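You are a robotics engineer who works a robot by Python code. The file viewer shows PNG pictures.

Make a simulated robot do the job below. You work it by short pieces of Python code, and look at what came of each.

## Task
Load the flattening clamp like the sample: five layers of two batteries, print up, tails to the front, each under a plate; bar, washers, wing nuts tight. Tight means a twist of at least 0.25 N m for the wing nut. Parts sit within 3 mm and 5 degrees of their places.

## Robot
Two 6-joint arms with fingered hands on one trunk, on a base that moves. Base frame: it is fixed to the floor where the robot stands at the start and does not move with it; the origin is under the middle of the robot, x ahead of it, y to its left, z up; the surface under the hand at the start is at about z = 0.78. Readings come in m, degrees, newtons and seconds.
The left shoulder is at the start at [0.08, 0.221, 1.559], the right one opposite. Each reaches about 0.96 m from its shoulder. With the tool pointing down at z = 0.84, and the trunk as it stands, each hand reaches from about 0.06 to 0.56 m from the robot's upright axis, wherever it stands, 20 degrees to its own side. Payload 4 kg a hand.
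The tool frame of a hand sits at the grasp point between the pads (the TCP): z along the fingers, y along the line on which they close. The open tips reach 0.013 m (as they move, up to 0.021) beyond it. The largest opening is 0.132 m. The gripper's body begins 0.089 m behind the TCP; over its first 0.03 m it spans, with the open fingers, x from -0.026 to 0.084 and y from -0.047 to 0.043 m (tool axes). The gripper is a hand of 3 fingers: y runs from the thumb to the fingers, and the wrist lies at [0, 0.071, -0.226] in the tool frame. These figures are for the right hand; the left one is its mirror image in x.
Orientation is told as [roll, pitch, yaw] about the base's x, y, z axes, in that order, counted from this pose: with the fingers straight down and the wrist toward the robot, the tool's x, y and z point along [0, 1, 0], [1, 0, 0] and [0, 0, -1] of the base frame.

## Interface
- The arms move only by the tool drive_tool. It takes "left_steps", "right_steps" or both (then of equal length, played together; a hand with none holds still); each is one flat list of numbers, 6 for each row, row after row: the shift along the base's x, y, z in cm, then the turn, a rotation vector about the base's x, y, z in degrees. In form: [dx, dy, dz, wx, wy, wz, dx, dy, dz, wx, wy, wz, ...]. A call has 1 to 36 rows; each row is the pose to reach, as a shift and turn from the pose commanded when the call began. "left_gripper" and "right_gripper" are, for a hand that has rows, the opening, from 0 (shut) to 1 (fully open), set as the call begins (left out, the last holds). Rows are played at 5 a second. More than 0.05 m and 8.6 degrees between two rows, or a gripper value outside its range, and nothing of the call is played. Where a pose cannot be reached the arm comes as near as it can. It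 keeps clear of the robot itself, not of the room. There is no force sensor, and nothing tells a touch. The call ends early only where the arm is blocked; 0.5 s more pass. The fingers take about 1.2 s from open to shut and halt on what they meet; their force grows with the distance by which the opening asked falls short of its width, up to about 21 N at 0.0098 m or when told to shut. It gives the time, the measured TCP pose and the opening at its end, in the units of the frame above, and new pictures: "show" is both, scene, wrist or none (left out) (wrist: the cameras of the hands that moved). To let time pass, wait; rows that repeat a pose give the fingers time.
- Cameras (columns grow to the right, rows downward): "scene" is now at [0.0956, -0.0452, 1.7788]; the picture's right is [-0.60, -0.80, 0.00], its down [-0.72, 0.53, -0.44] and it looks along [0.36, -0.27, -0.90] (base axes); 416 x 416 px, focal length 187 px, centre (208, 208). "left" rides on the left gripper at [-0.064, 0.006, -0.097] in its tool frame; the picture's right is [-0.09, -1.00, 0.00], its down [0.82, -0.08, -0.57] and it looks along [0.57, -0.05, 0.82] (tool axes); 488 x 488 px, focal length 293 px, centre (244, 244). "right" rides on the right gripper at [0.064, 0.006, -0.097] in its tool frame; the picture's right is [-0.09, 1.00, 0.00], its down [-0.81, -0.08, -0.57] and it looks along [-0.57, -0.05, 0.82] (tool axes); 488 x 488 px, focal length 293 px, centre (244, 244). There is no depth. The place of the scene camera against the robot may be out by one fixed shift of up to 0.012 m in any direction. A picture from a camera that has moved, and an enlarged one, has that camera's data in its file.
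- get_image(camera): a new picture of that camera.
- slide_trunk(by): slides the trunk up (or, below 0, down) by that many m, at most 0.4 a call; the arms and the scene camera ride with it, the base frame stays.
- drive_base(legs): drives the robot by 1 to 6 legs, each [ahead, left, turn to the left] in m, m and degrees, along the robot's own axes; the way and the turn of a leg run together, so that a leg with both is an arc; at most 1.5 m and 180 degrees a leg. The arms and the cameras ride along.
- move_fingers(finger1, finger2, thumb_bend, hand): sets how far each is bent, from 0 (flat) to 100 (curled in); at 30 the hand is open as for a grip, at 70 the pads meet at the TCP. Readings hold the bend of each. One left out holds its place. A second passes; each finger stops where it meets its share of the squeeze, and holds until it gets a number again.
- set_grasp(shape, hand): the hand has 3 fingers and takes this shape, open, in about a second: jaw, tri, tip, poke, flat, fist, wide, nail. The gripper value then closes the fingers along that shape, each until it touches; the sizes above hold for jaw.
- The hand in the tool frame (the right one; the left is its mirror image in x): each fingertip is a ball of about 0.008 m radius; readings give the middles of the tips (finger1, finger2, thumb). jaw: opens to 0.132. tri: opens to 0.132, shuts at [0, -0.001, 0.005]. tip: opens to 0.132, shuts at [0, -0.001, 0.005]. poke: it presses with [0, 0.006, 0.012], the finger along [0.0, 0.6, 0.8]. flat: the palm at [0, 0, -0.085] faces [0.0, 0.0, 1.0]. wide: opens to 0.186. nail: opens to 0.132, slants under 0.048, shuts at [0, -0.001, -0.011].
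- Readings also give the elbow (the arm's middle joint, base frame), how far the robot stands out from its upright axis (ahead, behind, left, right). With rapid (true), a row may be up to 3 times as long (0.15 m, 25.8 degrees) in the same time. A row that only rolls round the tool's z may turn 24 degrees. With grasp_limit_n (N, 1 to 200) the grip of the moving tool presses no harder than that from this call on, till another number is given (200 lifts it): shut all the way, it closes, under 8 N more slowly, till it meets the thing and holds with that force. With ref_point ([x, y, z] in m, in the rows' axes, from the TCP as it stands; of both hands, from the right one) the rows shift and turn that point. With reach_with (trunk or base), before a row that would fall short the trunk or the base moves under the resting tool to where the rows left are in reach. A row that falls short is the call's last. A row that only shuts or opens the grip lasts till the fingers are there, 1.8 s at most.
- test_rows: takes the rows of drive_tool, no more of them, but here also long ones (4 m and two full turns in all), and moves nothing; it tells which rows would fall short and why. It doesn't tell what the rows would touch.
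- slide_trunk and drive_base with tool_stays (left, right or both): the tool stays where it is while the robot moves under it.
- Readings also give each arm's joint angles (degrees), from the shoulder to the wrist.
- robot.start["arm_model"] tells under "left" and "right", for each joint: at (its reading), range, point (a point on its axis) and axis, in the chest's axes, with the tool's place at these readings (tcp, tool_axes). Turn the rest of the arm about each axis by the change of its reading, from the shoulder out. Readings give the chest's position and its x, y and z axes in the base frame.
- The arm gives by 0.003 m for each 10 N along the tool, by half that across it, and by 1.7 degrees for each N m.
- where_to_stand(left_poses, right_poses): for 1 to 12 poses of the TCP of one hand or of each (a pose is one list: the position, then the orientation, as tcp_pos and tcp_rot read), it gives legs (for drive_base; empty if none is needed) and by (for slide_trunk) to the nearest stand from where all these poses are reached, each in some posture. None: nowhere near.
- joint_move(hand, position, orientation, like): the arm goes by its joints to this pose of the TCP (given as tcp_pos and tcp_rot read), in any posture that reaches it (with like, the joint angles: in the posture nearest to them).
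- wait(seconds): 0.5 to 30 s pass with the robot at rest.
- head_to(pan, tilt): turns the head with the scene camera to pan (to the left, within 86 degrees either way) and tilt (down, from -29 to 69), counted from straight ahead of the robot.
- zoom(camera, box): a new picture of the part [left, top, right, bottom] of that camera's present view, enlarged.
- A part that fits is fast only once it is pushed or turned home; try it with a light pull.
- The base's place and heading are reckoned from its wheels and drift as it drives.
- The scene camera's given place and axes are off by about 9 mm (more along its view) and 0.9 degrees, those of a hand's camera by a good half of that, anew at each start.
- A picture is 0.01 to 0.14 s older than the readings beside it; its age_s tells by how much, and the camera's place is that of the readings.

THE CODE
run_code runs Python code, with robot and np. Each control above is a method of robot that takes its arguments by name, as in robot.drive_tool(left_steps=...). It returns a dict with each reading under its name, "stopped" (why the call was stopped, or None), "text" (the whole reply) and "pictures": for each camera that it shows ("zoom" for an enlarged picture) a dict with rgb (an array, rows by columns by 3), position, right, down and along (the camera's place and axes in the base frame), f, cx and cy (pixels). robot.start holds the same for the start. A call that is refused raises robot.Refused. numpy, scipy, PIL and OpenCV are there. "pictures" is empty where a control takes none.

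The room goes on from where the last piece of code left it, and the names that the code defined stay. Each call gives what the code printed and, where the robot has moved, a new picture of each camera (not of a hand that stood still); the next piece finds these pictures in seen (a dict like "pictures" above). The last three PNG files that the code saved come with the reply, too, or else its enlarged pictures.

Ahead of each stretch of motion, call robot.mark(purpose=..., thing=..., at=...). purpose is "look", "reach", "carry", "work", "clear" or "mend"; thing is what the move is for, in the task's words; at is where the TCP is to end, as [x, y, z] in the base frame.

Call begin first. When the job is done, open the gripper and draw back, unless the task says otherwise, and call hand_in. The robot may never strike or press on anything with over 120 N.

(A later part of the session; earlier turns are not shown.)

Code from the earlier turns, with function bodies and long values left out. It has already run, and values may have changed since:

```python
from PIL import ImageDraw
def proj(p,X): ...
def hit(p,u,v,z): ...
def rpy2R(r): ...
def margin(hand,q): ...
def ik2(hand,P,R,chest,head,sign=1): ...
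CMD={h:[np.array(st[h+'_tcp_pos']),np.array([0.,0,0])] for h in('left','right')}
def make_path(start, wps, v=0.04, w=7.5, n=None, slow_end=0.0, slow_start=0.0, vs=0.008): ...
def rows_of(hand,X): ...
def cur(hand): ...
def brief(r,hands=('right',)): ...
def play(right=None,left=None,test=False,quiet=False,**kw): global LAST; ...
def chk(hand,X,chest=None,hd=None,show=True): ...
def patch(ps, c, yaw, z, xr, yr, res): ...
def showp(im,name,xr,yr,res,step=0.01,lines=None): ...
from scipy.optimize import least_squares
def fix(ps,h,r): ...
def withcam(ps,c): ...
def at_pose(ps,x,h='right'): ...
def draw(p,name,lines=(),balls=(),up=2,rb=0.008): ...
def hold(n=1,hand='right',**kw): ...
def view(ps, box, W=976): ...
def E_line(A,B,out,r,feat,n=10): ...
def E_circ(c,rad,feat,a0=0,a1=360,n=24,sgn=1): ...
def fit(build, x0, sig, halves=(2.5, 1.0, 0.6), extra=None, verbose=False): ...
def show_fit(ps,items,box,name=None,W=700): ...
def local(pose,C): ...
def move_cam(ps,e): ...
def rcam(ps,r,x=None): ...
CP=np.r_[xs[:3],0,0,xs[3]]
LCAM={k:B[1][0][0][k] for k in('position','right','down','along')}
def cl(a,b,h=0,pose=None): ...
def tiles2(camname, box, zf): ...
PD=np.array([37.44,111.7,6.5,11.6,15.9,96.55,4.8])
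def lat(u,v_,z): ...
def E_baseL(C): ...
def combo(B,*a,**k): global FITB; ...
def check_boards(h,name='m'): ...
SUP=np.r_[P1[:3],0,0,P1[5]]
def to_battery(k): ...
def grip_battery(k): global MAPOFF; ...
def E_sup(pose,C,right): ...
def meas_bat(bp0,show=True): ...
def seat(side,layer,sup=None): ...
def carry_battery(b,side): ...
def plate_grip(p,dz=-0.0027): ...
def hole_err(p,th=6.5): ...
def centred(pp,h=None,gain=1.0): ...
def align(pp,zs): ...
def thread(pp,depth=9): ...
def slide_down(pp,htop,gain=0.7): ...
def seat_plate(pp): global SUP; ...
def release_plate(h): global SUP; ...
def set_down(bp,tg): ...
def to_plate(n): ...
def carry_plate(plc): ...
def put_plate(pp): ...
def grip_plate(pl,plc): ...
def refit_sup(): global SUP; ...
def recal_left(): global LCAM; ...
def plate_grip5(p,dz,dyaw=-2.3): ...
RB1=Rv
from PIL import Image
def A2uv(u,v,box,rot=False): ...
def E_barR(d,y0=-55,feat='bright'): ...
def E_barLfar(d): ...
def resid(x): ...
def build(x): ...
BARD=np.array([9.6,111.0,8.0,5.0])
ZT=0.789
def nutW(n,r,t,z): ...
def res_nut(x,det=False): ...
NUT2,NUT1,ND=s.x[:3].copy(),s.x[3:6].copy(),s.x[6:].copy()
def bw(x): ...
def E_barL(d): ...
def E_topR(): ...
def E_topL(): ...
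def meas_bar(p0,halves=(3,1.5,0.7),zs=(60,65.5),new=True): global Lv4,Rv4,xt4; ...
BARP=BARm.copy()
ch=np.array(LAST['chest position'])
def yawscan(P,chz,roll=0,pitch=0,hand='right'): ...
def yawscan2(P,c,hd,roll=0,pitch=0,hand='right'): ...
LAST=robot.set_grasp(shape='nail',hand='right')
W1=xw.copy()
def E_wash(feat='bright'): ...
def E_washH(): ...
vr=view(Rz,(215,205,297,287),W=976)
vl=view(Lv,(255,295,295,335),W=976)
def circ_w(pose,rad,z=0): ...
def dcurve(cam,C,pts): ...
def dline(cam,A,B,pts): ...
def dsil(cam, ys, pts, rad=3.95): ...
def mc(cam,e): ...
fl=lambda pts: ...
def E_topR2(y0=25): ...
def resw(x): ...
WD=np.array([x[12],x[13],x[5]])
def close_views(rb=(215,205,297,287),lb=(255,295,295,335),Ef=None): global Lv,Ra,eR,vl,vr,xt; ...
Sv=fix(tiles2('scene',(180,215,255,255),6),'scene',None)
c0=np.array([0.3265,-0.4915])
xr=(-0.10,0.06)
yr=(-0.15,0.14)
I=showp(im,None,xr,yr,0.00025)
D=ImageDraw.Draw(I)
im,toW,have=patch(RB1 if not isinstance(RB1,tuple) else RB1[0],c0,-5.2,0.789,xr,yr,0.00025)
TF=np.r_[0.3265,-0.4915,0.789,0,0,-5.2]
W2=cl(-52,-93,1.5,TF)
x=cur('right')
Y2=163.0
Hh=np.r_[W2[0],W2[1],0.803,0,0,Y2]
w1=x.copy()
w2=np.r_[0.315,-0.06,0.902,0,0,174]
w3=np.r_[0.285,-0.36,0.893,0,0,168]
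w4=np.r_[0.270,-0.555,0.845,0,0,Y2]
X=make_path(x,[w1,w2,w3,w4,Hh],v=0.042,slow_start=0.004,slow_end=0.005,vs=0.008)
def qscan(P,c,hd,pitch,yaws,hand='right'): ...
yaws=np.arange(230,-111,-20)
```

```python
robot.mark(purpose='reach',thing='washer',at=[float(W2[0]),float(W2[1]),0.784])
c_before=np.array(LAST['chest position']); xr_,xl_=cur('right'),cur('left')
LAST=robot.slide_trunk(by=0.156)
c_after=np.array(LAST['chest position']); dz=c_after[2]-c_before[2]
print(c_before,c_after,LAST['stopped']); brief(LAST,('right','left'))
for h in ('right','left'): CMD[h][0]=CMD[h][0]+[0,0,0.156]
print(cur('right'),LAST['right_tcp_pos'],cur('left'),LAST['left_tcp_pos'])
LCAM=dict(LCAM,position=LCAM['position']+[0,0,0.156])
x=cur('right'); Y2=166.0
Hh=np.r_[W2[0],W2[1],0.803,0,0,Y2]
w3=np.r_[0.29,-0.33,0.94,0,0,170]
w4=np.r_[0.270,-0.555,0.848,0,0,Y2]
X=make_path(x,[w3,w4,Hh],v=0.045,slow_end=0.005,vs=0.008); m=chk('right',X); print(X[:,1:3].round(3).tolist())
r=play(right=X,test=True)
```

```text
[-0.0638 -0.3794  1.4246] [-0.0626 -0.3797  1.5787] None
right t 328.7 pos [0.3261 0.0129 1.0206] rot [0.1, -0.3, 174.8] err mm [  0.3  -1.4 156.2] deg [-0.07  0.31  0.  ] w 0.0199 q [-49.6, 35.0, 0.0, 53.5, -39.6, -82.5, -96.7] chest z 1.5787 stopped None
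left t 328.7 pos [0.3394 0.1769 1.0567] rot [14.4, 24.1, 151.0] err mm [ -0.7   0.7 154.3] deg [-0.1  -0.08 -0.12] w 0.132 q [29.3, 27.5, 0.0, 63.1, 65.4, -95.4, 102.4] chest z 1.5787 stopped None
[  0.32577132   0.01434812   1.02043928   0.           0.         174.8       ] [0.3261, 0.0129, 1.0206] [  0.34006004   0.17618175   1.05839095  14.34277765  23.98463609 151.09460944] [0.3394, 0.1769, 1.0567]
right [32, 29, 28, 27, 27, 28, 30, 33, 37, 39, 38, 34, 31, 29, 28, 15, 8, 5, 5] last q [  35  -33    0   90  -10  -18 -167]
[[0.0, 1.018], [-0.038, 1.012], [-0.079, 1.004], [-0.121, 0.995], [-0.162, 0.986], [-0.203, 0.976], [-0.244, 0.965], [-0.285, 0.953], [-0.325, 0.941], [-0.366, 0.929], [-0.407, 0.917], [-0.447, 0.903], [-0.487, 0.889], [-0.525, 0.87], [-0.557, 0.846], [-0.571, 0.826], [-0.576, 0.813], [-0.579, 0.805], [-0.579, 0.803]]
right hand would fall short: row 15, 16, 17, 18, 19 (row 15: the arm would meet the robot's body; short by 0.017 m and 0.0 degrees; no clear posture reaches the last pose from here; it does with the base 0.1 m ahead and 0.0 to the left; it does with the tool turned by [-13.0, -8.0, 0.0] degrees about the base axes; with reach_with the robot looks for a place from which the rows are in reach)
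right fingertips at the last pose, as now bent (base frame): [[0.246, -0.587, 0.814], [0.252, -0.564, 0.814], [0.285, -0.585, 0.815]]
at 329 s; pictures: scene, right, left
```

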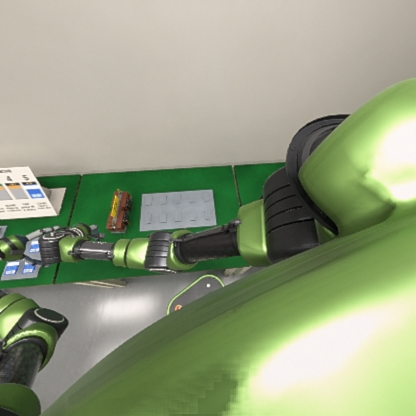

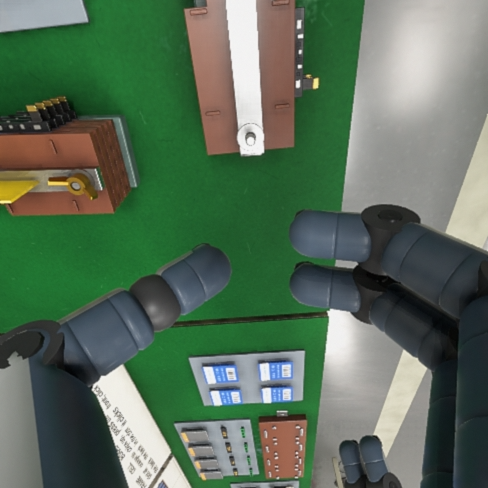

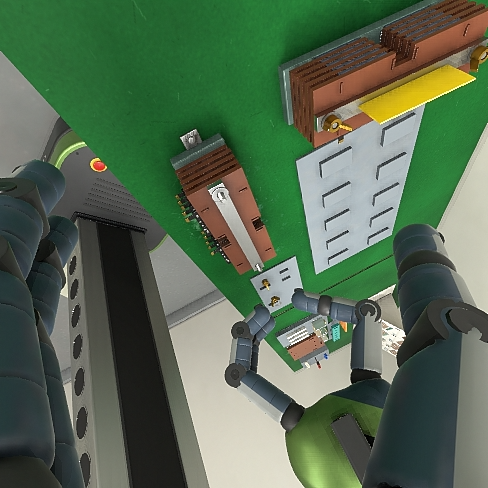

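```python
x=cur('right'); Y2=-12.0
tx=rpy2R([0,0,Y2])[:,0]; print(tx)
Hh=np.r_[W2[:2]-0.0015*tx[:2],0.803,0,0,Y2]
w2=np.r_[0.305,-0.18,0.95,0,-3,120]
w3=np.r_[0.285,-0.38,0.89,0,-5,58]
w4=np.r_[0.268,-0.555,0.84,0,-1,0]
X=make_path(x,[w2,w3,w4,Hh],v=0.045,w=8.2,slow_end=0.005,vs=0.008); m=chk('right',X); print(len(X),np.c_[X[:,1:3],X[:,5]].round(3).tolist())
r=play(right=X,test=True)
G=Hh.copy(); G[2]=0.783
robot_text=robot.test_rows(right_steps=rows_of('right',np.vstack([X,G])))['text']; print(robot_text)
```

```text
[0.20791169 0.9781476  0.        ]
right [31, 26, 21, 17, 12, 9, 5, 3, 1, -1, -2, -3, -3, -2, -1, -1, 0, 1, 2, 2, 3, 4, 6, 8, 9, 10] last q [  37  -14    0   79    0 -105    0]
26 [[0.004, 1.017, 172.089], [-0.023, 1.006, 164.631], [-0.053, 0.995, 156.494], [-0.082, 0.984, 148.356], [-0.11, 0.974, 140.216], [-0.139, 0.964, 132.074], [-0.167, 0.954, 123.93], [-0.194, 0.945, 115.785], [-0.221, 0.937, 107.641], [-0.248, 0.929, 99.497], [-0.274, 0.921, 91.352], [-0.301, 0.913, 83.205], [-0.326, 0.906, 75.057], [-0.352, 0.898, 66.907], [-0.378, 0.891, 58.755], [-0.403, 0.884, 50.604], [-0.429, 0.878, 42.46], [-0.455, 0.873, 34.325], [-0.48, 0.867, 26.199], [-0.505, 0.861, 18.079], [-0.529, 0.853, 9.962], [-0.551, 0.843, 1.842], [-0.568, 0.826, -5.663], [-0.576, 0.813, -9.521], [-0.58, 0.805, -11.408], [-0.581, 0.803, -12.0]]
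right hand would fall short: row 10, 11, 12, 13, 14, 15, 16, 17 (row 10: joint 5 at its end (1 is at the shoulder); short by 0.009 m and 3.0 degrees; another posture of the arm reaches the last pose; with reach_with the robot looks for a place from which the rows are in reach)
right fingertips at the last pose, as now bent (base frame): [[0.286, -0.574, 0.814], [0.281, -0.597, 0.814], [0.247, -0.578, 0.815]]
right hand would fall short: row 10, 11, 12, 13, 14, 15, 16, 17 (row 10: joint 5 at its end (1 is at the shoulder); short by 0.009 m and 3.0 degrees; another posture of the arm reaches the last pose; with reach_with the robot looks for a place from which the rows are in reach)
right fingertips at the last pose, as now bent (base frame): [[0.286, -0.574, 0.794], [0.281, -0.597, 0.794], [0.247, -0.578, 0.795]]
at 329 s; pictures: scene
```

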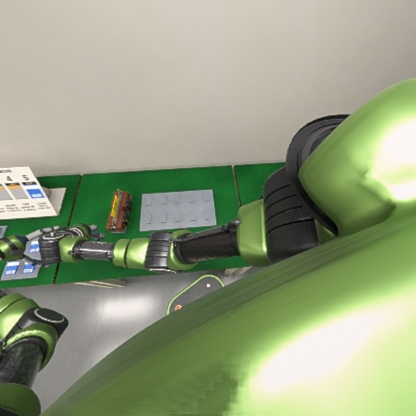

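```python
w2=np.r_[0.305,-0.18,0.94,0,-15,124]
w3=np.r_[0.285,-0.38,0.875,0,-18,62]
w4=np.r_[0.268,-0.555,0.838,0,-5,2]
X=make_path(x,[w2,w3,w4,Hh],v=0.045,w=8.2,slow_end=0.005,vs=0.008); m=chk('right',X); print(len(X))
r=play(right=X,test=True)
if min(m)>=4 and 'fall short' not in r['text']:
    r=play(right=X); print(r['right_fingertips'])
    Rv,xt=rcam(tiles2('right',(170,130,380,340),4),LAST); print(xt)
    Image.fromarray(view(Rv,(150,110,400,360))['rgb']).save('a.png')
```

```text
right [31, 27, 23, 20, 18, 15, 14, 13, 12, 11, 11, 12, 13, 13, 15, 15, 16, 15, 14, 13, 11, 10, 9, 9, 9, 10, 10] last q [  37  -14    0   79    0 -105    0]
27
every row is in reach
right fingertips at the last pose, as now bent (base frame): [[0.286, -0.574, 0.814], [0.281, -0.597, 0.814], [0.247, -0.578, 0.815]]
right t 335.1 pos [ 0.2663 -0.5814  0.8035] rot [0.1, 0.0, -12.0] err mm [ 0.3 -0.5  0.5] deg [ 0.1  -0.02  0.  ] w 0.0199 q [37.0, -14.6, 0.0, 79.9, 0.3, -105.3, 0.2] chest z 1.5795 stopped None
[[0.0118, 0.0172, -0.0102], [-0.0119, 0.0185, -0.0105], [0.0003, -0.019, -0.012]]
[  0.26596216  -0.58132724   0.80330861   0.06178112   0.02541172 -12.01428522]
at 335 s; pictures: scene, right, a.png
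```

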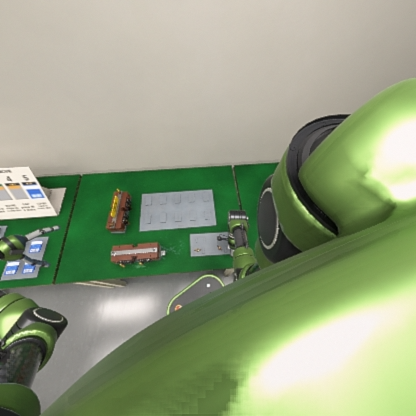

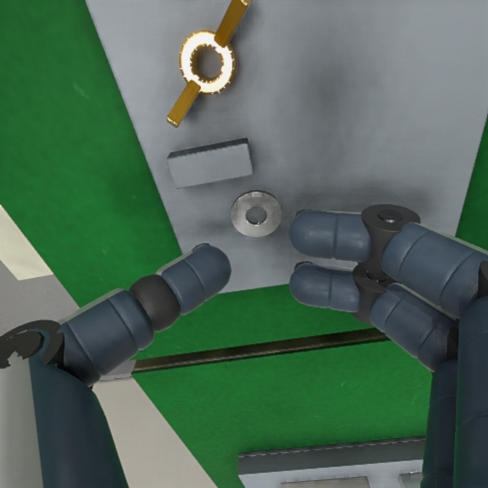

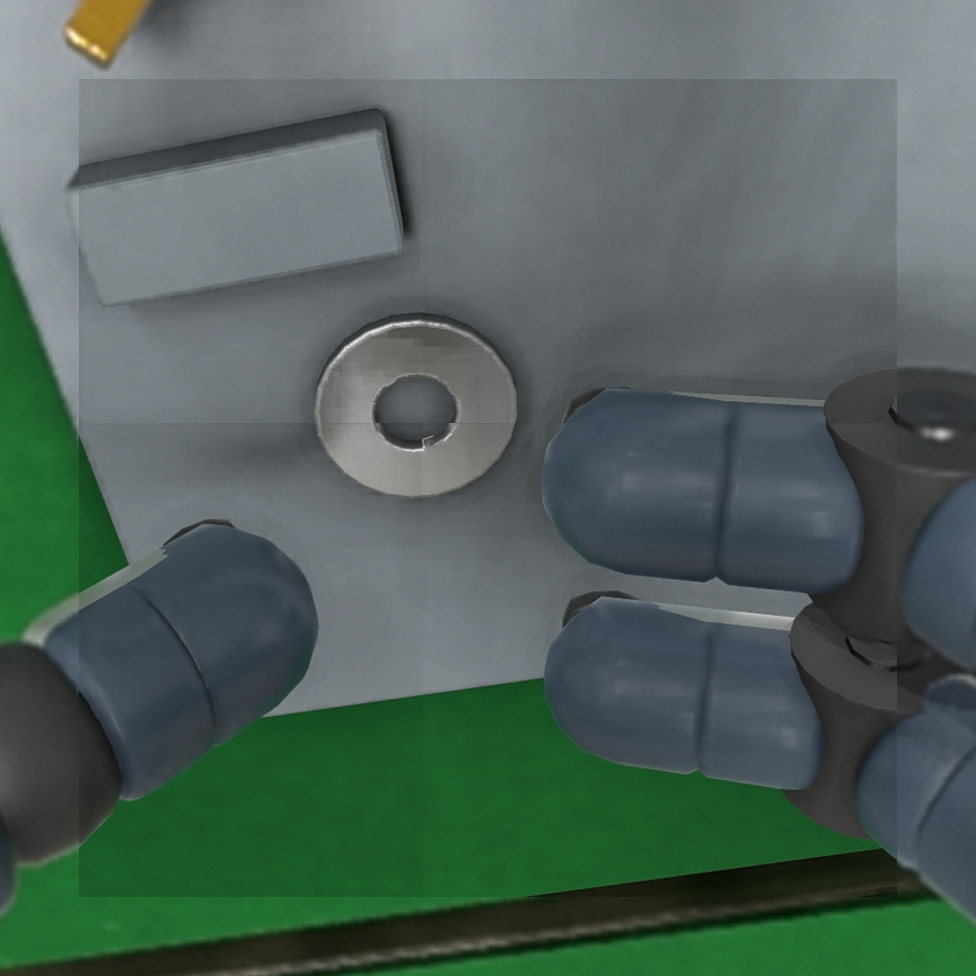

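```python
v=view(Rv,(150,110,400,360))
w0=hit(v,416,409,0.7905); print(w0)
Ew=[E_circ([0,0,0],10.7,'any',n=28),E_circ([0,0,0],4.45,'any',n=16,sgn=-1)]
for z0 in (0.7905,):
    xw,q=fit(lambda x:[(Rv,Ew,np.r_[x[:3],0,0,0])],w0,[.002,.002,1e-5],halves=(1.0,0.5),verbose=True); print(xw.round(4))
xw2,q=fit(lambda x:[(Rv,Ew,np.r_[x[:3],0,0,0])],xw,[.002,.002,.003],halves=(0.6,0.4),verbose=True); print(xw2.round(4))
# nut 2 and the block as a check of the camera's pose in this posture
Rn=at_pose(tiles2('right',(150,0,270,130),4),xt)
vn=view(Rn,(140,0,300,250),W=620)
ls=[circ_w(np.r_[NUT2[:2],ZT+ND[1]/1000,0,0,0],ND[0]),circ_w(np.r_[NUT2[:2],ZT+ND[1]/1000,0,0,0],ND[2]),circ_w(np.r_[xw,0,0,0],10.7)]
for sg in (1,-1):
    ls.append([nutW(NUT2,sg*r_,t_,z_) for r_,t_,z_ in ((ND[4],1.66,ND[1]),(ND[5],1.66,ND[6]),(ND[5],-1.66,ND[6]),(ND[4],-1.66,ND[1]))])
draw(view(Rn+Rv[1:],(140,0,300,250),W=620),'a',lines=ls,up=1)
```

```text
[ 0.26729499 -0.57470041  0.7905    ]
44/44 med 0.05 sd [0. 0. 0.]
[ 0.2671 -0.5751  0.7905]
44/44 med 0.05 sd [0.     0.0001 0.0003]
[ 0.2671 -0.5752  0.7903]
at 335 s; pictures: a.png
```

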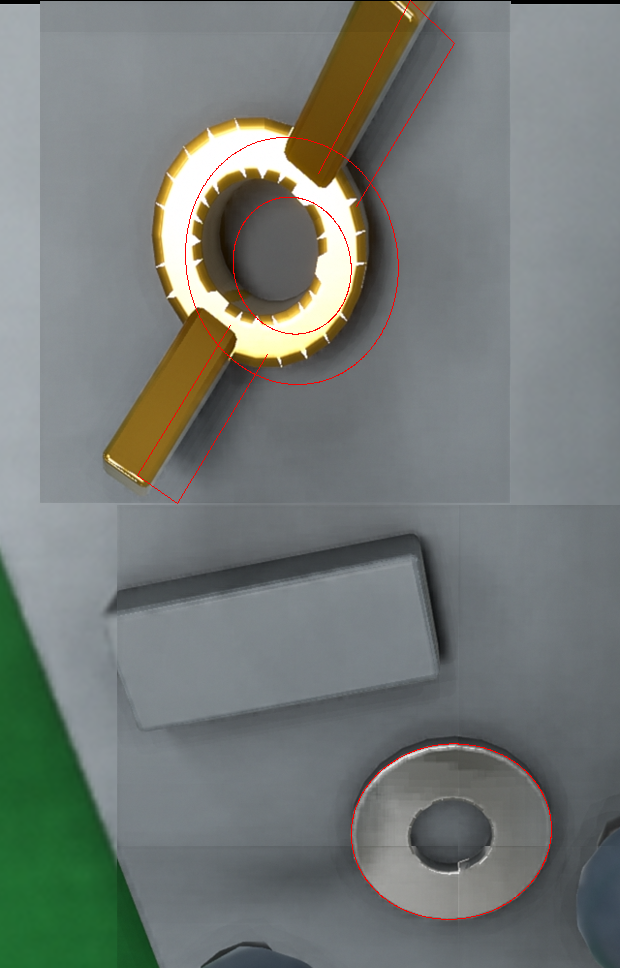

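```python
W2=np.array([0.2671,-0.5751,0.7904])
ty=rpy2R([0,0,Y2])[:,1]
off=cur('right')[:3]-xt[:3]
G=np.r_[W2[:2]-0.0013*tx[:2]+0.0003*ty[:2]+off[:2],0.7829,0,0,Y2]
rows=[G.copy() for _ in range(6)]
rows[0][:2]=(cur('right')[:2]*0.3+G[:2]*0.7)
for a,z in zip(rows,(0.7995,0.795,0.7905,0.787,0.7845,0.7829)): a[2]=z
robot.mark(purpose='reach',thing='washer',at=[float(v) for v in G[:3]])
r=play(right=np.array(rows)); print(r['right_fingertips'],r['right_bend'])
Rv,xt=rcam([robot.get_image(camera='right')['pictures']['right'],robot.zoom(camera='right',box=[215,205,305,295])['pictures']['zoom']],LAST)
xw,q=fit(lambda x:[(Rv,Ew,np.r_[x[:3],0,0,0])],W2,[.002,.002,.002],halves=(1.5,0.8,0.4)); d=rpy2R(xt[3:]).T@(xw-xt[:3])*1000; print(q,'washer in tool',d.round(1))
Image.fromarray(view(Rv,(200,190,320,310),W=700)['rgb']).save('a.png')
if abs(d[0]-1.3)<1.3 and abs(d[1])<1.5 and -6.3<d[2]<-4.6:
    r=hold(1,right_gripper=0.0,grasp_limit_n=5); print(r['right_fingertips'],r['right_bend'])
    if r['right_grip_width']>0.005:
        x=cur('right'); X=np.array([x+[0,0,dz,0,0,0] for dz in (0.004,0.012,0.020,0.026)])
        robot.mark(purpose='carry',thing='washer',at=[float(v) for v in cl(0,-96.55,64)])
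        r=play(right=X); print(r['right_fingertips'],r['right_bend'])
        Rv,xt=rcam(tiles2('right',(215,205,297,287),6),LAST)
        Image.fromarray(view(Rv,(215,205,297,287))['rgb']).save('b.png')
```

```text
right t 336.7 pos [ 0.2684 -0.5754  0.7844] rot [0.1, 0.0, -12.0] err mm [1.3 0.6 1.5] deg [ 0.1  -0.02 -0.  ] w 0.0205 q [35.8, -12.7, 0.0, 74.5, 1.1, -101.7, 1.3] chest z 1.5796 stopped None
[[0.0118, 0.0172, -0.0102], [-0.0119, 0.0185, -0.0105], [0.0003, -0.019, -0.012]] [69.0, 69.0, 48.0]
41/44 med 0.06 washer in tool [ 1.1 -0.5 -6.5]
at 337 s; pictures: scene, right, a.png
```

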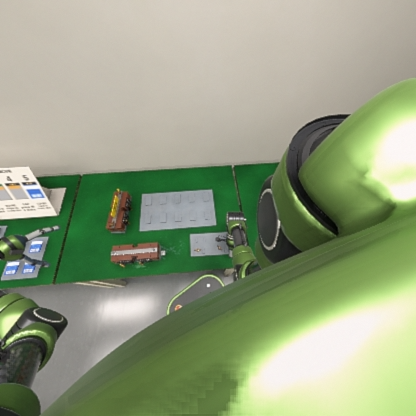

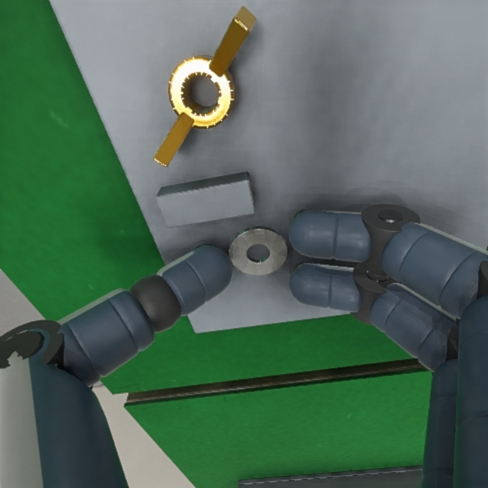

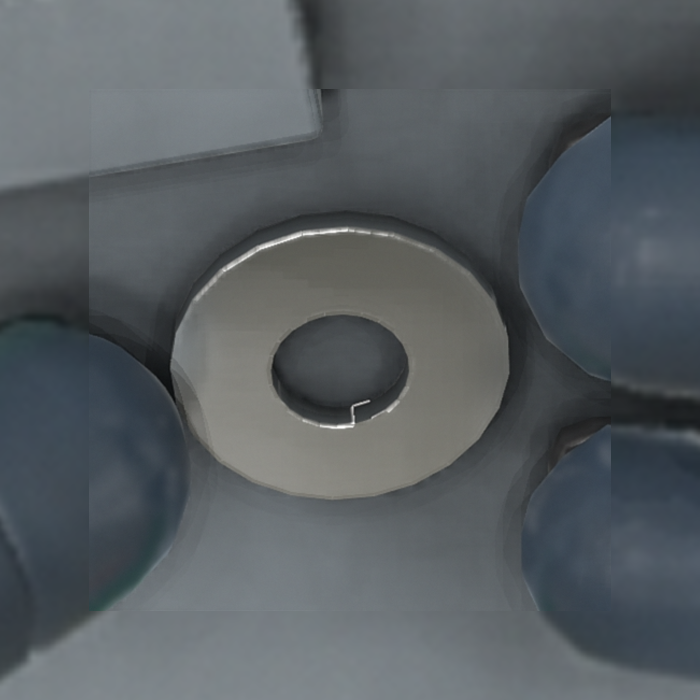

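```python
r=hold(1,right_gripper=0.0,grasp_limit_n=5); print(r['right_fingertips'],r['right_bend'])
if r['right_grip_width']>0.005:
    x=cur('right'); X=np.array([x+[0,0,dz,0,0,0] for dz in (0.004,0.012,0.020,0.026)])
    robot.mark(purpose='carry',thing='washer',at=[float(v) for v in cl(0,-96.55,64)])
    r=play(right=X); print(r['right_fingertips'],r['right_bend'])
Rv,xt=rcam(tiles2('right',(215,205,297,287),6),LAST)
Image.fromarray(view(Rv,(215,205,297,287))['rgb']).save('b.png')
Lv=withcam(tiles2('left',(240,255,320,335),6),LCAM)
Image.fromarray(view(Lv,(240,255,320,335))['rgb']).rotate(180).save('a.png')
```

```text
right t 338.0 pos [ 0.2676 -0.5761  0.7849] rot [0.1, 0.1, -12.0] err mm [ 0.5 -0.1  2. ] deg [ 0.12  0.08 -0.  ] w 0.0077 q [35.7, -12.7, 0.0, 74.5, 1.1, -101.8, 1.3] chest z 1.5798 stopped None
[[0.0118, 0.0104, -0.0102], [-0.0118, 0.0109, -0.0099], [0.0004, -0.014, -0.0119]] [73.0, 73.0, 54.0]
right t 339.4 pos [ 0.2673 -0.5763  0.8082] rot [0.1, 0.0, -12.0] err mm [ 0.2 -0.3 -0.7] deg [ 0.1  -0.02 -0.  ] w 0.007 q [35.9, -14.9, 0.0, 81.1, 1.1, -106.1, 1.2] chest z 1.5782 stopped None
[[0.0118, 0.0104, -0.0102], [-0.0118, 0.0109, -0.0099], [0.0004, -0.014, -0.0119]] [73.0, 73.0, 54.0]
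at 339 s; pictures: scene, right, b.png, a.png
```

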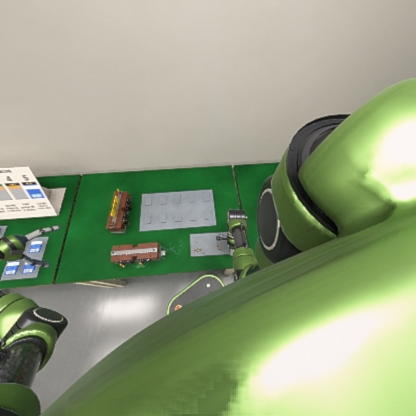

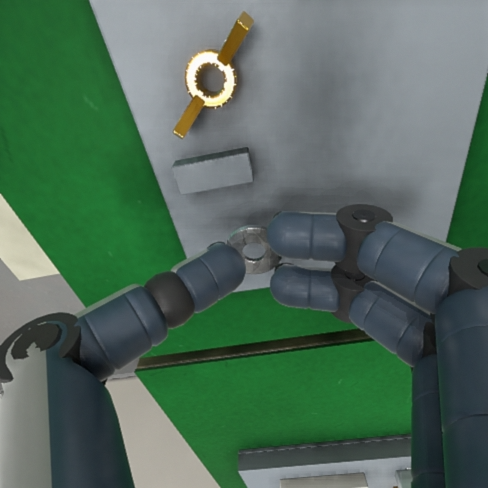

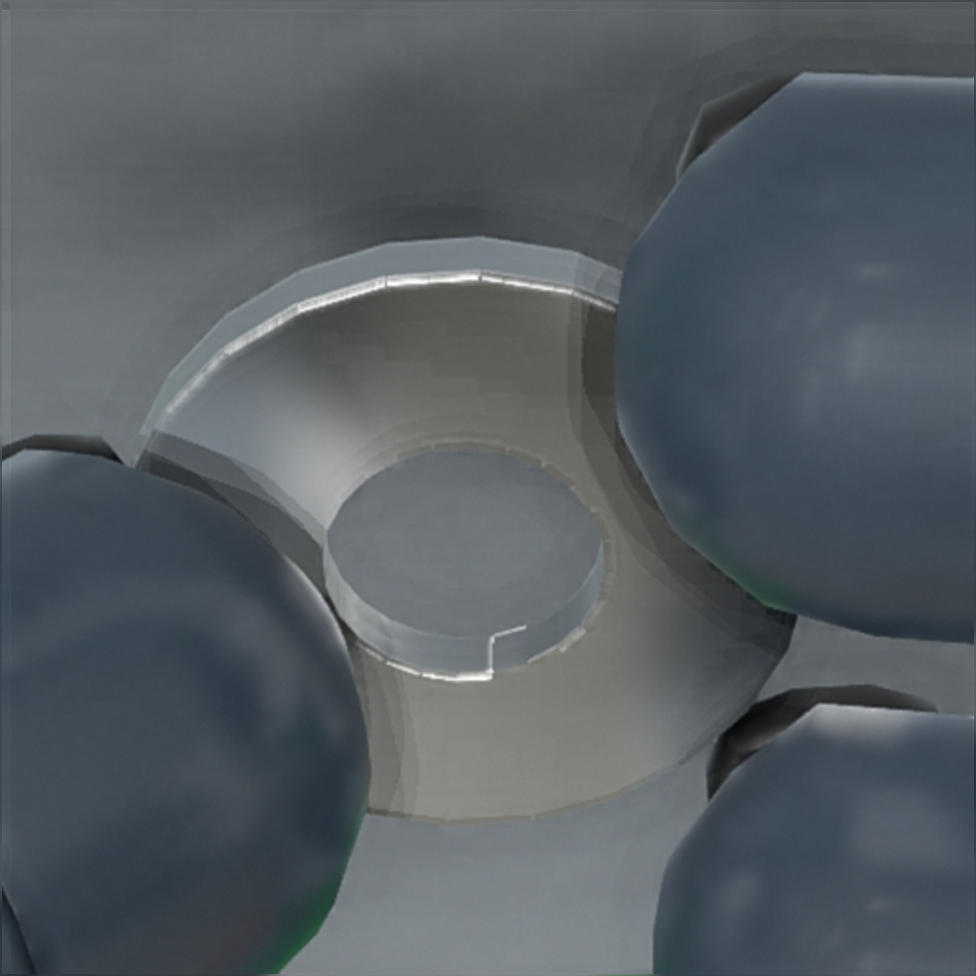

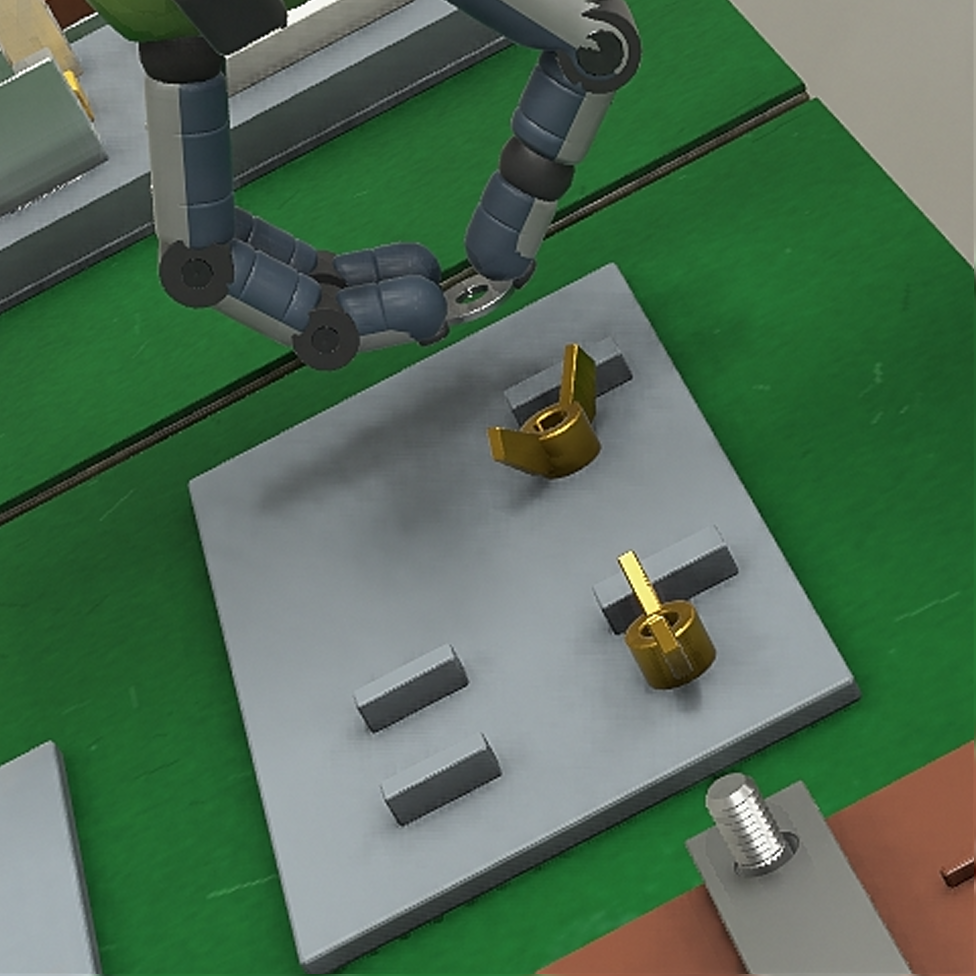

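```python
def E_barTop(y0=-80,y1=80):
    hw,hl=BARD[:2]
    return [E_line([s*hw,y0,0],[s*hw,y1,0],[s,0,0],0,'any',16) for s in (1,-1)]+[E_line([-hw+2,hl,0],[hw-2,hl,0],[0,1,1],0,'any',8),E_line([-hw+2,-hl,0],[hw-2,-hl,0],[0,-1,0],0,'any',8)]
def E_plateAll():
    hx,hy,th,nw,nd,hy2,hr=PD; E=[]; r=0.4
    for sx in (1,-1):
        for sy in (1,-1): E.append(E_line([sx*(hx-r),sy*(nw+14),-r],[sx*(hx-r),sy*(hy-2),-r],[sx,0,.3],r,'brown',12))
        E.append(E_line([sx*(hx-2),-hy+r,-r],[sx*15,-hy+r,-r],[0,-1,1],r,'brown',8))
    return E
def recal_left2(box,halves=(5,2.5,1,0.6),sig=(.002,.3),show=True):
    global LCAM
    Lv=move_cam(withcam(tiles2('left',box,6),LCAM),np.zeros(6))
    def build(x):
        L=move_cam(Lv,x); C=L[0]['position']; return [(L,E_baseL(C),CP),(L,E_plateAll(),SUP),(L,E_barTop(),BARP)]
    x,q=fit(build,np.zeros(6),[sig[0]]*3+[sig[1]]*3,halves=halves); print('left cam',q,np.round(x[:3]*1000,1),np.round(x[3:],2))
    L=move_cam(Lv,x); LCAM={k_:L[0][k_] for k_ in('position','right','down','along')}
    if show: show_fit(L,[b[1:] for b in build(x)]+[([E_circ([0,s*96.55,78.7],2.9,'any') for s in(1,-1)],CP)],box,W=900).rotate(180).save('a.png')
    return L
Lc=recal_left2((160,125,290,285))
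ims=[]
for s in (1,-1):
    u,v_=proj(Lc[0],cl(0,s*96.55,73)); b=(u-10,v_-10,u+10,v_+10)
    ims.append(draw(view(Lc,b,W=560),None,lines=[circ_w(np.r_[cl(0,s*96.55,78.7),0,0,0],2.9),circ_w(np.r_[cl(0,s*96.55,77.6),0,0,0],3.95),circ_w(np.r_[cl(0,s*96.55,0,BARP),0,0,0],5.0)],up=1).rotate(180))
I=Image.new('RGB',(1120,560)); I.paste(ims[0],(0,0)); I.paste(ims[1],(560,0)); I.save('b.png')
```

```text
left cam 41/52 med 0.04 63/64 med 0.04 36/48 med 0.07 [-0.1 -0.9 -2.3] [-0.02 -0.07  0.04]
at 339 s; pictures: a.png, b.png
```

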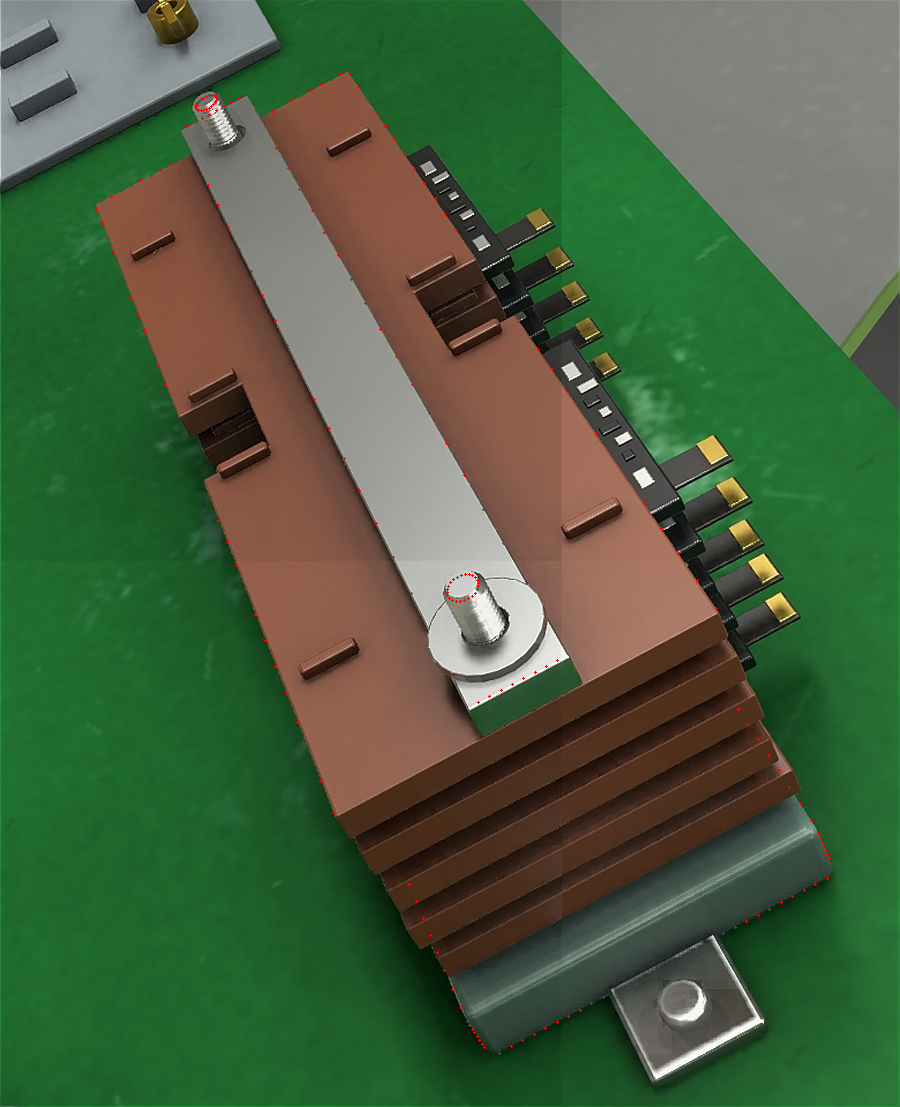

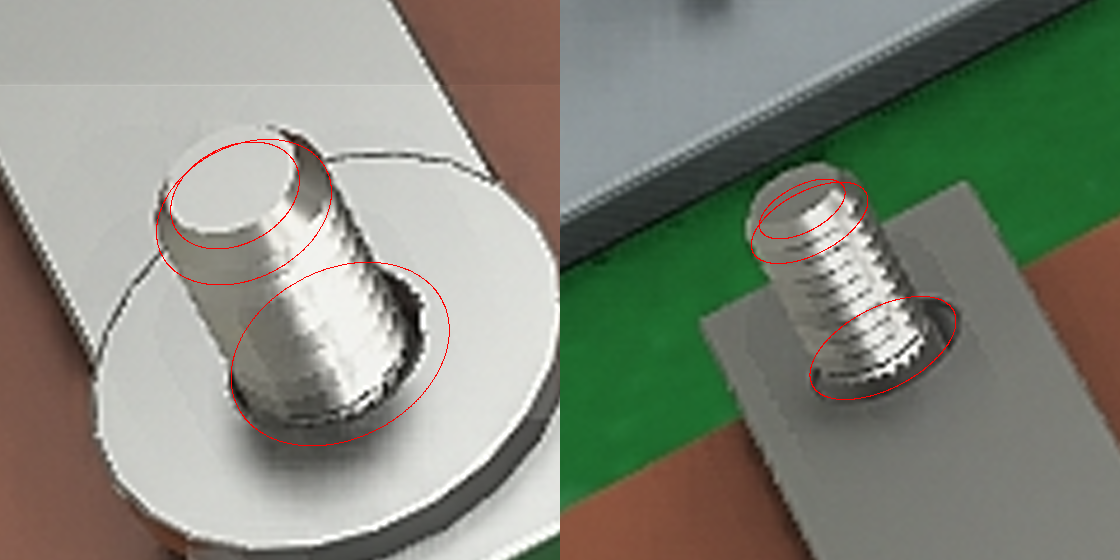

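```python
STZ=79.8
wt=np.array([1.5,-2.1,-6.2])/1000
x=cur('right'); Rt=rpy2R(x[3:])
H=x.copy(); H[:3]=cl(0,-96.55,STZ+4.5+1.9)-Rt@wt
w1=x.copy(); w1[:3]=[0.270,-0.545,0.845]
w2=x.copy(); w2[:3]=[0.283,-0.40,0.875]
w3=x.copy(); w3[:3]=[0.300,-0.26,0.893]
w4=H.copy(); w4[:3]+=[-0.001,-0.012,0.009]
X=make_path(x,[w1,w2,w3,w4,H],v=0.034,slow_end=0.008,slow_start=0.003,vs=0.007)
print(len(X)); m=chk('right',X); print(X[:,1:3].round(3).tolist())
r=play(right=X,test=True)
if min(m)>=3 and 'fall short' not in r['text']:
    robot.mark(purpose='carry',thing='washer',at=[float(v) for v in H[:3]-[0,0,0.016]])
    r=play(right=X); print(r['right_fingertips'])
    u,v_=proj(Lc[0],cl(0,-96.55,79)); LB=(u-15,v_-15,u+15,v_+15)
    close_views(lb=LB)
    pw=np.r_[xt[:3]+rpy2R(xt[3:])@wt,0,0,0]
    ls=[circ_w(pw,WD[1]),circ_w(np.r_[cl(0,-96.55,STZ),0,0,0],2.9),circ_w(np.r_[cl(0,-96.55,0,BARP),0,0,0],5.0)]
    draw(vr,'a',lines=ls,up=1); draw(vl,None,lines=ls,up=1).rotate(180).save('b.png')
```

```text
18
right [8, 7, 5, 3, 2, 3, 4, 5, 6, 7, 9, 10, 12, 15, 17, 18, 19, 19] last q [-26  13   0  63  35 -96  61]
[[-0.575, 0.811], [-0.571, 0.818], [-0.563, 0.83], [-0.541, 0.847], [-0.51, 0.857], [-0.477, 0.863], [-0.444, 0.868], [-0.411, 0.873], [-0.379, 0.878], [-0.346, 0.884], [-0.313, 0.889], [-0.28, 0.892], [-0.247, 0.893], [-0.217, 0.891], [-0.2, 0.889], [-0.191, 0.886], [-0.186, 0.882], [-0.185, 0.88]]
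every row is in reach
right fingertips at the last pose, as now bent (base frame): [[0.322, -0.176, 0.89], [0.317, -0.199, 0.89], [0.295, -0.183, 0.892]]
at 339 s; pictures: scene
```

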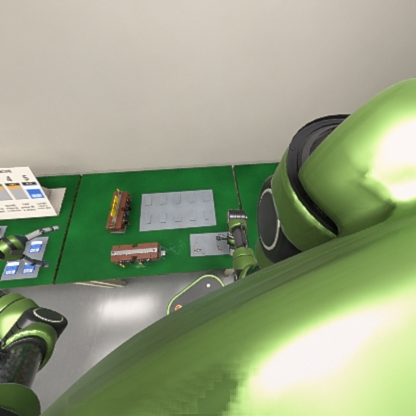

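```python
w1[:3]=[0.270,-0.545,0.831]; w2[:3]=[0.283,-0.40,0.862]; w3[:3]=[0.300,-0.26,0.892]
X=make_path(x,[w1,w2,w3,w4,H],v=0.034,slow_end=0.008,slow_start=0.003,vs=0.007)
print(len(X)); m=chk('right',X); print(X[:,1:3].round(3).tolist())
if min(m)>=4:
    robot.mark(purpose='carry',thing='washer',at=[float(v) for v in H[:3]-[0,0,0.016]])
    r=play(right=X); print(r['right_fingertips'])
    u,v_=proj(Lc[0],cl(0,-96.55,79)); LB=(u-15,v_-15,u+15,v_+15)
    close_views(lb=LB)
    pw=np.r_[xt[:3]+rpy2R(xt[3:])@wt,0,0,0]
    ls=[circ_w(pw,WD[1]),circ_w(np.r_[cl(0,-96.55,STZ),0,0,0],2.9),circ_w(np.r_[cl(0,-96.55,0,BARP),0,0,0],5.0)]
    draw(vr,'a',lines=ls,up=1); draw(vl,None,lines=ls,up=1).rotate(180).save('b.png')
```

```text
18
right [8, 7, 6, 5, 5, 5, 6, 7, 8, 9, 10, 11, 13, 15, 17, 18, 19, 19] last q [-26  13   0  63  35 -96  61]
[[-0.574, 0.811], [-0.569, 0.816], [-0.557, 0.825], [-0.533, 0.835], [-0.502, 0.843], [-0.469, 0.849], [-0.437, 0.855], [-0.405, 0.861], [-0.373, 0.869], [-0.342, 0.877], [-0.31, 0.885], [-0.278, 0.891], [-0.245, 0.892], [-0.216, 0.891], [-0.199, 0.889], [-0.191, 0.886], [-0.186, 0.882], [-0.185, 0.88]]
right t 343.6 pos [ 0.307  -0.1846  0.8791] rot [0.1, -0.1, -12.0] err mm [-1.7  0.  -0.8] deg [ 0.08 -0.12  0.  ] w 0.0065 q [-26.4, 12.4, 0.0, 64.5, 35.4, -95.7, 61.3] chest z 1.5806 stopped None
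[[0.0118, 0.0104, -0.0102], [-0.0118, 0.0109, -0.0099], [0.0004, -0.014, -0.0119]]
at 344 s; pictures: scene, right, a.png, b.png
```

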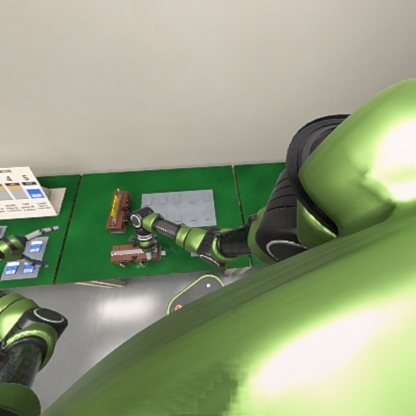

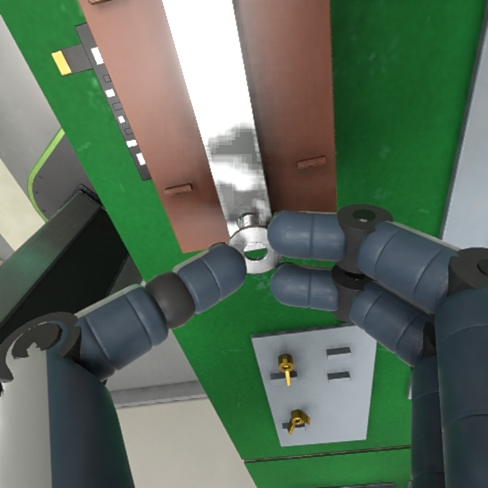

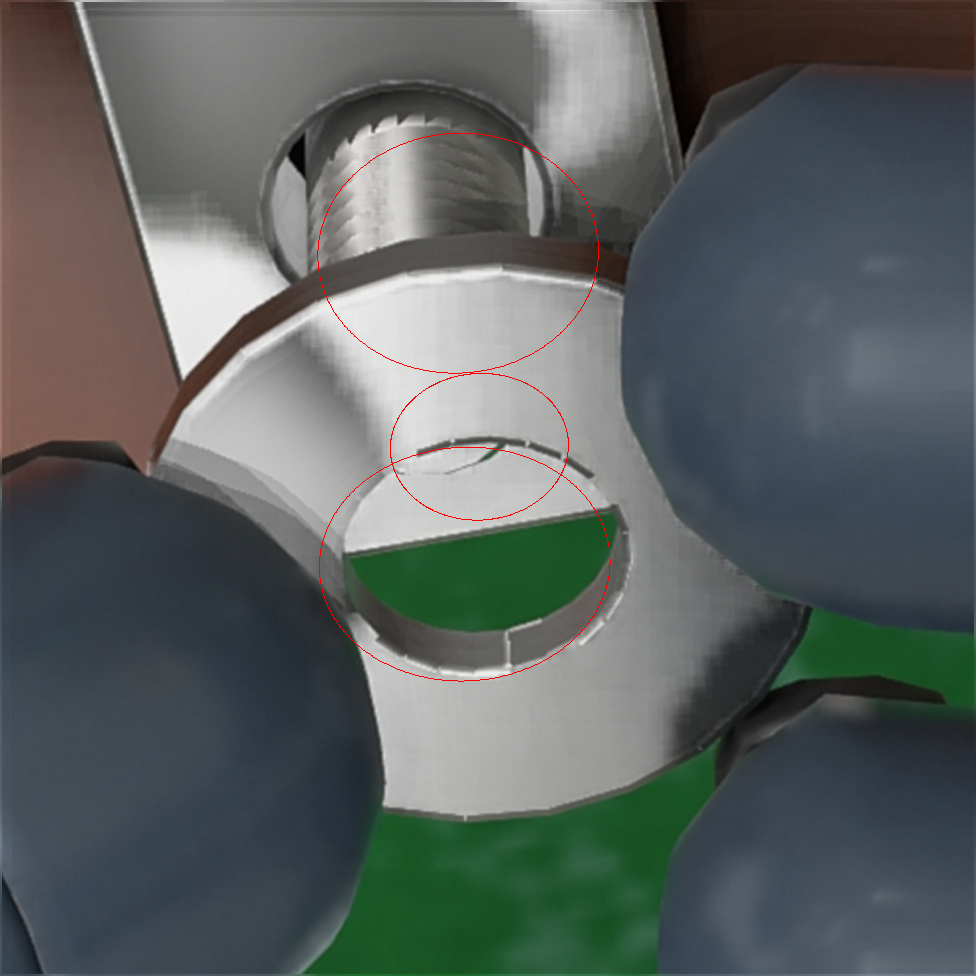

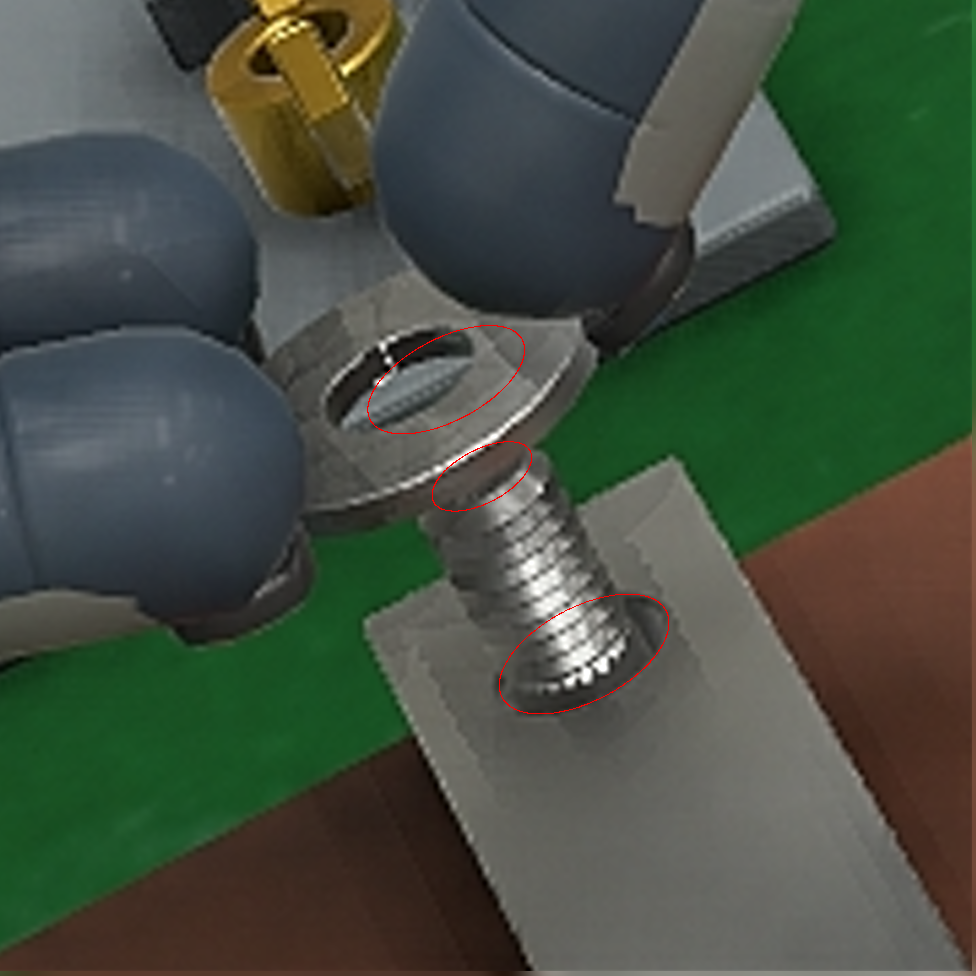

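```python
def resw2(x):
    p=np.r_[x[:5],0]; th=1.92; R_=mc(vr,np.r_[x[5:8],0,0,0]); L=mc(vl,np.r_[x[8:11],0,0,0]); ro,ri=10.66,4.52; o=[]
    o+=dcurve(R_,circ_w(p,ri),[(343,560),(360,497),(400,466),(455,441),(500,437),(560,455),(595,477),(627,532),(625,585),(582,643),(510,670),(440,672),(378,640)])
    o+=dcurve(R_,circ_w(p,ro),[(180,408),(243,352),(322,302),(410,272),(502,266),(600,283),(808,620),(770,690),(705,748),(630,788),(550,812),(465,819),(390,810)])
    o+=dcurve(R_,circ_w(p,ro,-th),[(185,378),(243,314),(325,265),(420,238),(500,234),(600,248)])
    o+=dcurve(R_,circ_w(np.r_[cl(x[11],-96.55+x[12],0,BARP),0,0,0],5.15),[(260,205),(275,150),(330,100),(400,81),(480,95),(530,135),(553,195)])
    o+=dline(R_,cl(-9.6+x[11],0,0,BARP),cl(-9.6+x[11],-100,0,BARP),[(76,5),(180,380)])+dline(R_,cl(9.6+x[11],0,0,BARP),cl(9.6+x[11],-100,0,BARP),[(652,5),(682,165)])
    o+=dline(R_,cl(9.6,-111+x[12],0,BARP),cl(-9.6,-111+x[12],0,BARP),[(348,554),(612,507)])
    o+=dsil(R_,-96.55,[(306,180),(308,250),(524,160),(530,225)])
    o+=dcurve(R_,circ_w(np.r_[cl(0,-96.55,STZ),0,0,0],2.95),[(405,470),(450,473),(485,458)])
    o+=dcurve(L,circ_w(p,ri),fl([(325,410),(350,372),(400,336),(450,330),(472,350),(440,395),(390,422),(345,430)]))
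    o+=dcurve(L,circ_w(p,ro),fl([(330,512),(400,487),(470,452),(535,405),(578,350),(275,355),(340,305),(405,272)]))
    o+=dsil(L,-96.55,fl([(425,530),(462,605),(552,462),(600,560)]))
    return np.r_[np.array(o)/3,x[5:8]/0.002,x[8:11]/0.0003,x[11:13]/0.5]
c_=cl(2,-2,0)-cl(0,0,0)
s=least_squares(resw2,np.r_[pw[:3]+c_,0,0,c_,np.zeros(5)],x_scale=np.r_[[.001]*3,1,1,[.001]*6,1,1],loss='soft_l1')
x=s.x; print(np.round(s.fun,1)); dW=(local(CP,x[:3])*1000-[0,-96.55,0]); print('washer in clamp',dW.round(2),x[3:5].round(2),'cams',(x[5:11]*1000).round(2),x[11:].round(2))
wt2=rpy2R(xt[3:]).T@(x[:3]-x[5:8]-xt[:3]); print('in tool',(wt2*1000).round(2)); eSR=x[5:8].copy()
```

```text
[-1.8 -0.3 -1.4  0.1  0.7 -0.1  0.4  0.3  0.7  1.   0.1  1.3  0.4  2.1 -0.5 -0.   0.7  0.1 -0.9 -0.7  0.2 -0.4 -0.5 -0.2 -0.1 -0.2  0.4  0.7  0.4  0.  -0.5
 -0.1  1.   0.9 -0.2 -0.7 -0.3 -0.3 -0.3 -1.1  0.3 -1.  -1.2  0.2  0.4  0.2 -0.7  0.8  0.9 -1.   0.3  0.4 -0.9 -1.5  0.  -1.  -2.  -2.3 -2.1 -1.1  1.9 -0.1
 -0.2  0.7  1.1 -0.4  0.3  0.9  0.9 -0.1 -0.6 -1.6  0.6 -1.1  0.1 -0.6  0.   0.1 -0.   0.3]
washer in clamp [ 1.24 -1.99 86.13] [ 0.03 -0.11] cams [ 1.15 -2.19  0.19 -0.19  0.01  0.03] [-0.    0.16]
in tool [ 1.88 -1.51 -6.33]
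at 344 s; pictures: none, as the robot has not moved
```

```python
x=cur('right'); x1=x.copy(); x1[:3]+=cl(-1.3,2.0,-1.2)-cl(0,0,0); x2=x1.copy(); x2[2]-=0.002
r=play(right=np.array([x1,x2])); print(r['right_fingertips'])
close_views(lb=LB)
pw=np.r_[xt[:3]+eSR+rpy2R(xt[3:])@wt2,0,0,0]; print((local(CP,pw[:3])*1000-[0,-96.55,0]).round(2))
ls=[circ_w(pw,WD[1]),circ_w(np.r_[cl(0,-96.55,STZ),0,0,0],2.9),circ_w(np.r_[cl(0,-96.55,0,BARP),0,0,0],5.15)]
draw(mc(vr,np.r_[eSR,0,0,0]),'a',lines=ls,up=1); draw(vl,None,lines=ls,up=1).rotate(180).save('b.png')
```

```text
right t 344.4 pos [ 0.3074 -0.1826  0.8774] rot [0.1, -0.1, -12.0] err mm [-0.2 -0.1  0.7] deg [ 0.08 -0.12  0.  ] w 0.0065 q [-26.7, 12.9, 0.0, 63.2, 35.4, -94.9, 61.0] chest z 1.5806 stopped None
[[0.0118, 0.0104, -0.0102], [-0.0118, 0.0109, -0.0099], [0.0004, -0.014, -0.0119]]
[ 0.58  0.4  83.26]
at 344 s; pictures: scene, right, a.png, b.png
```

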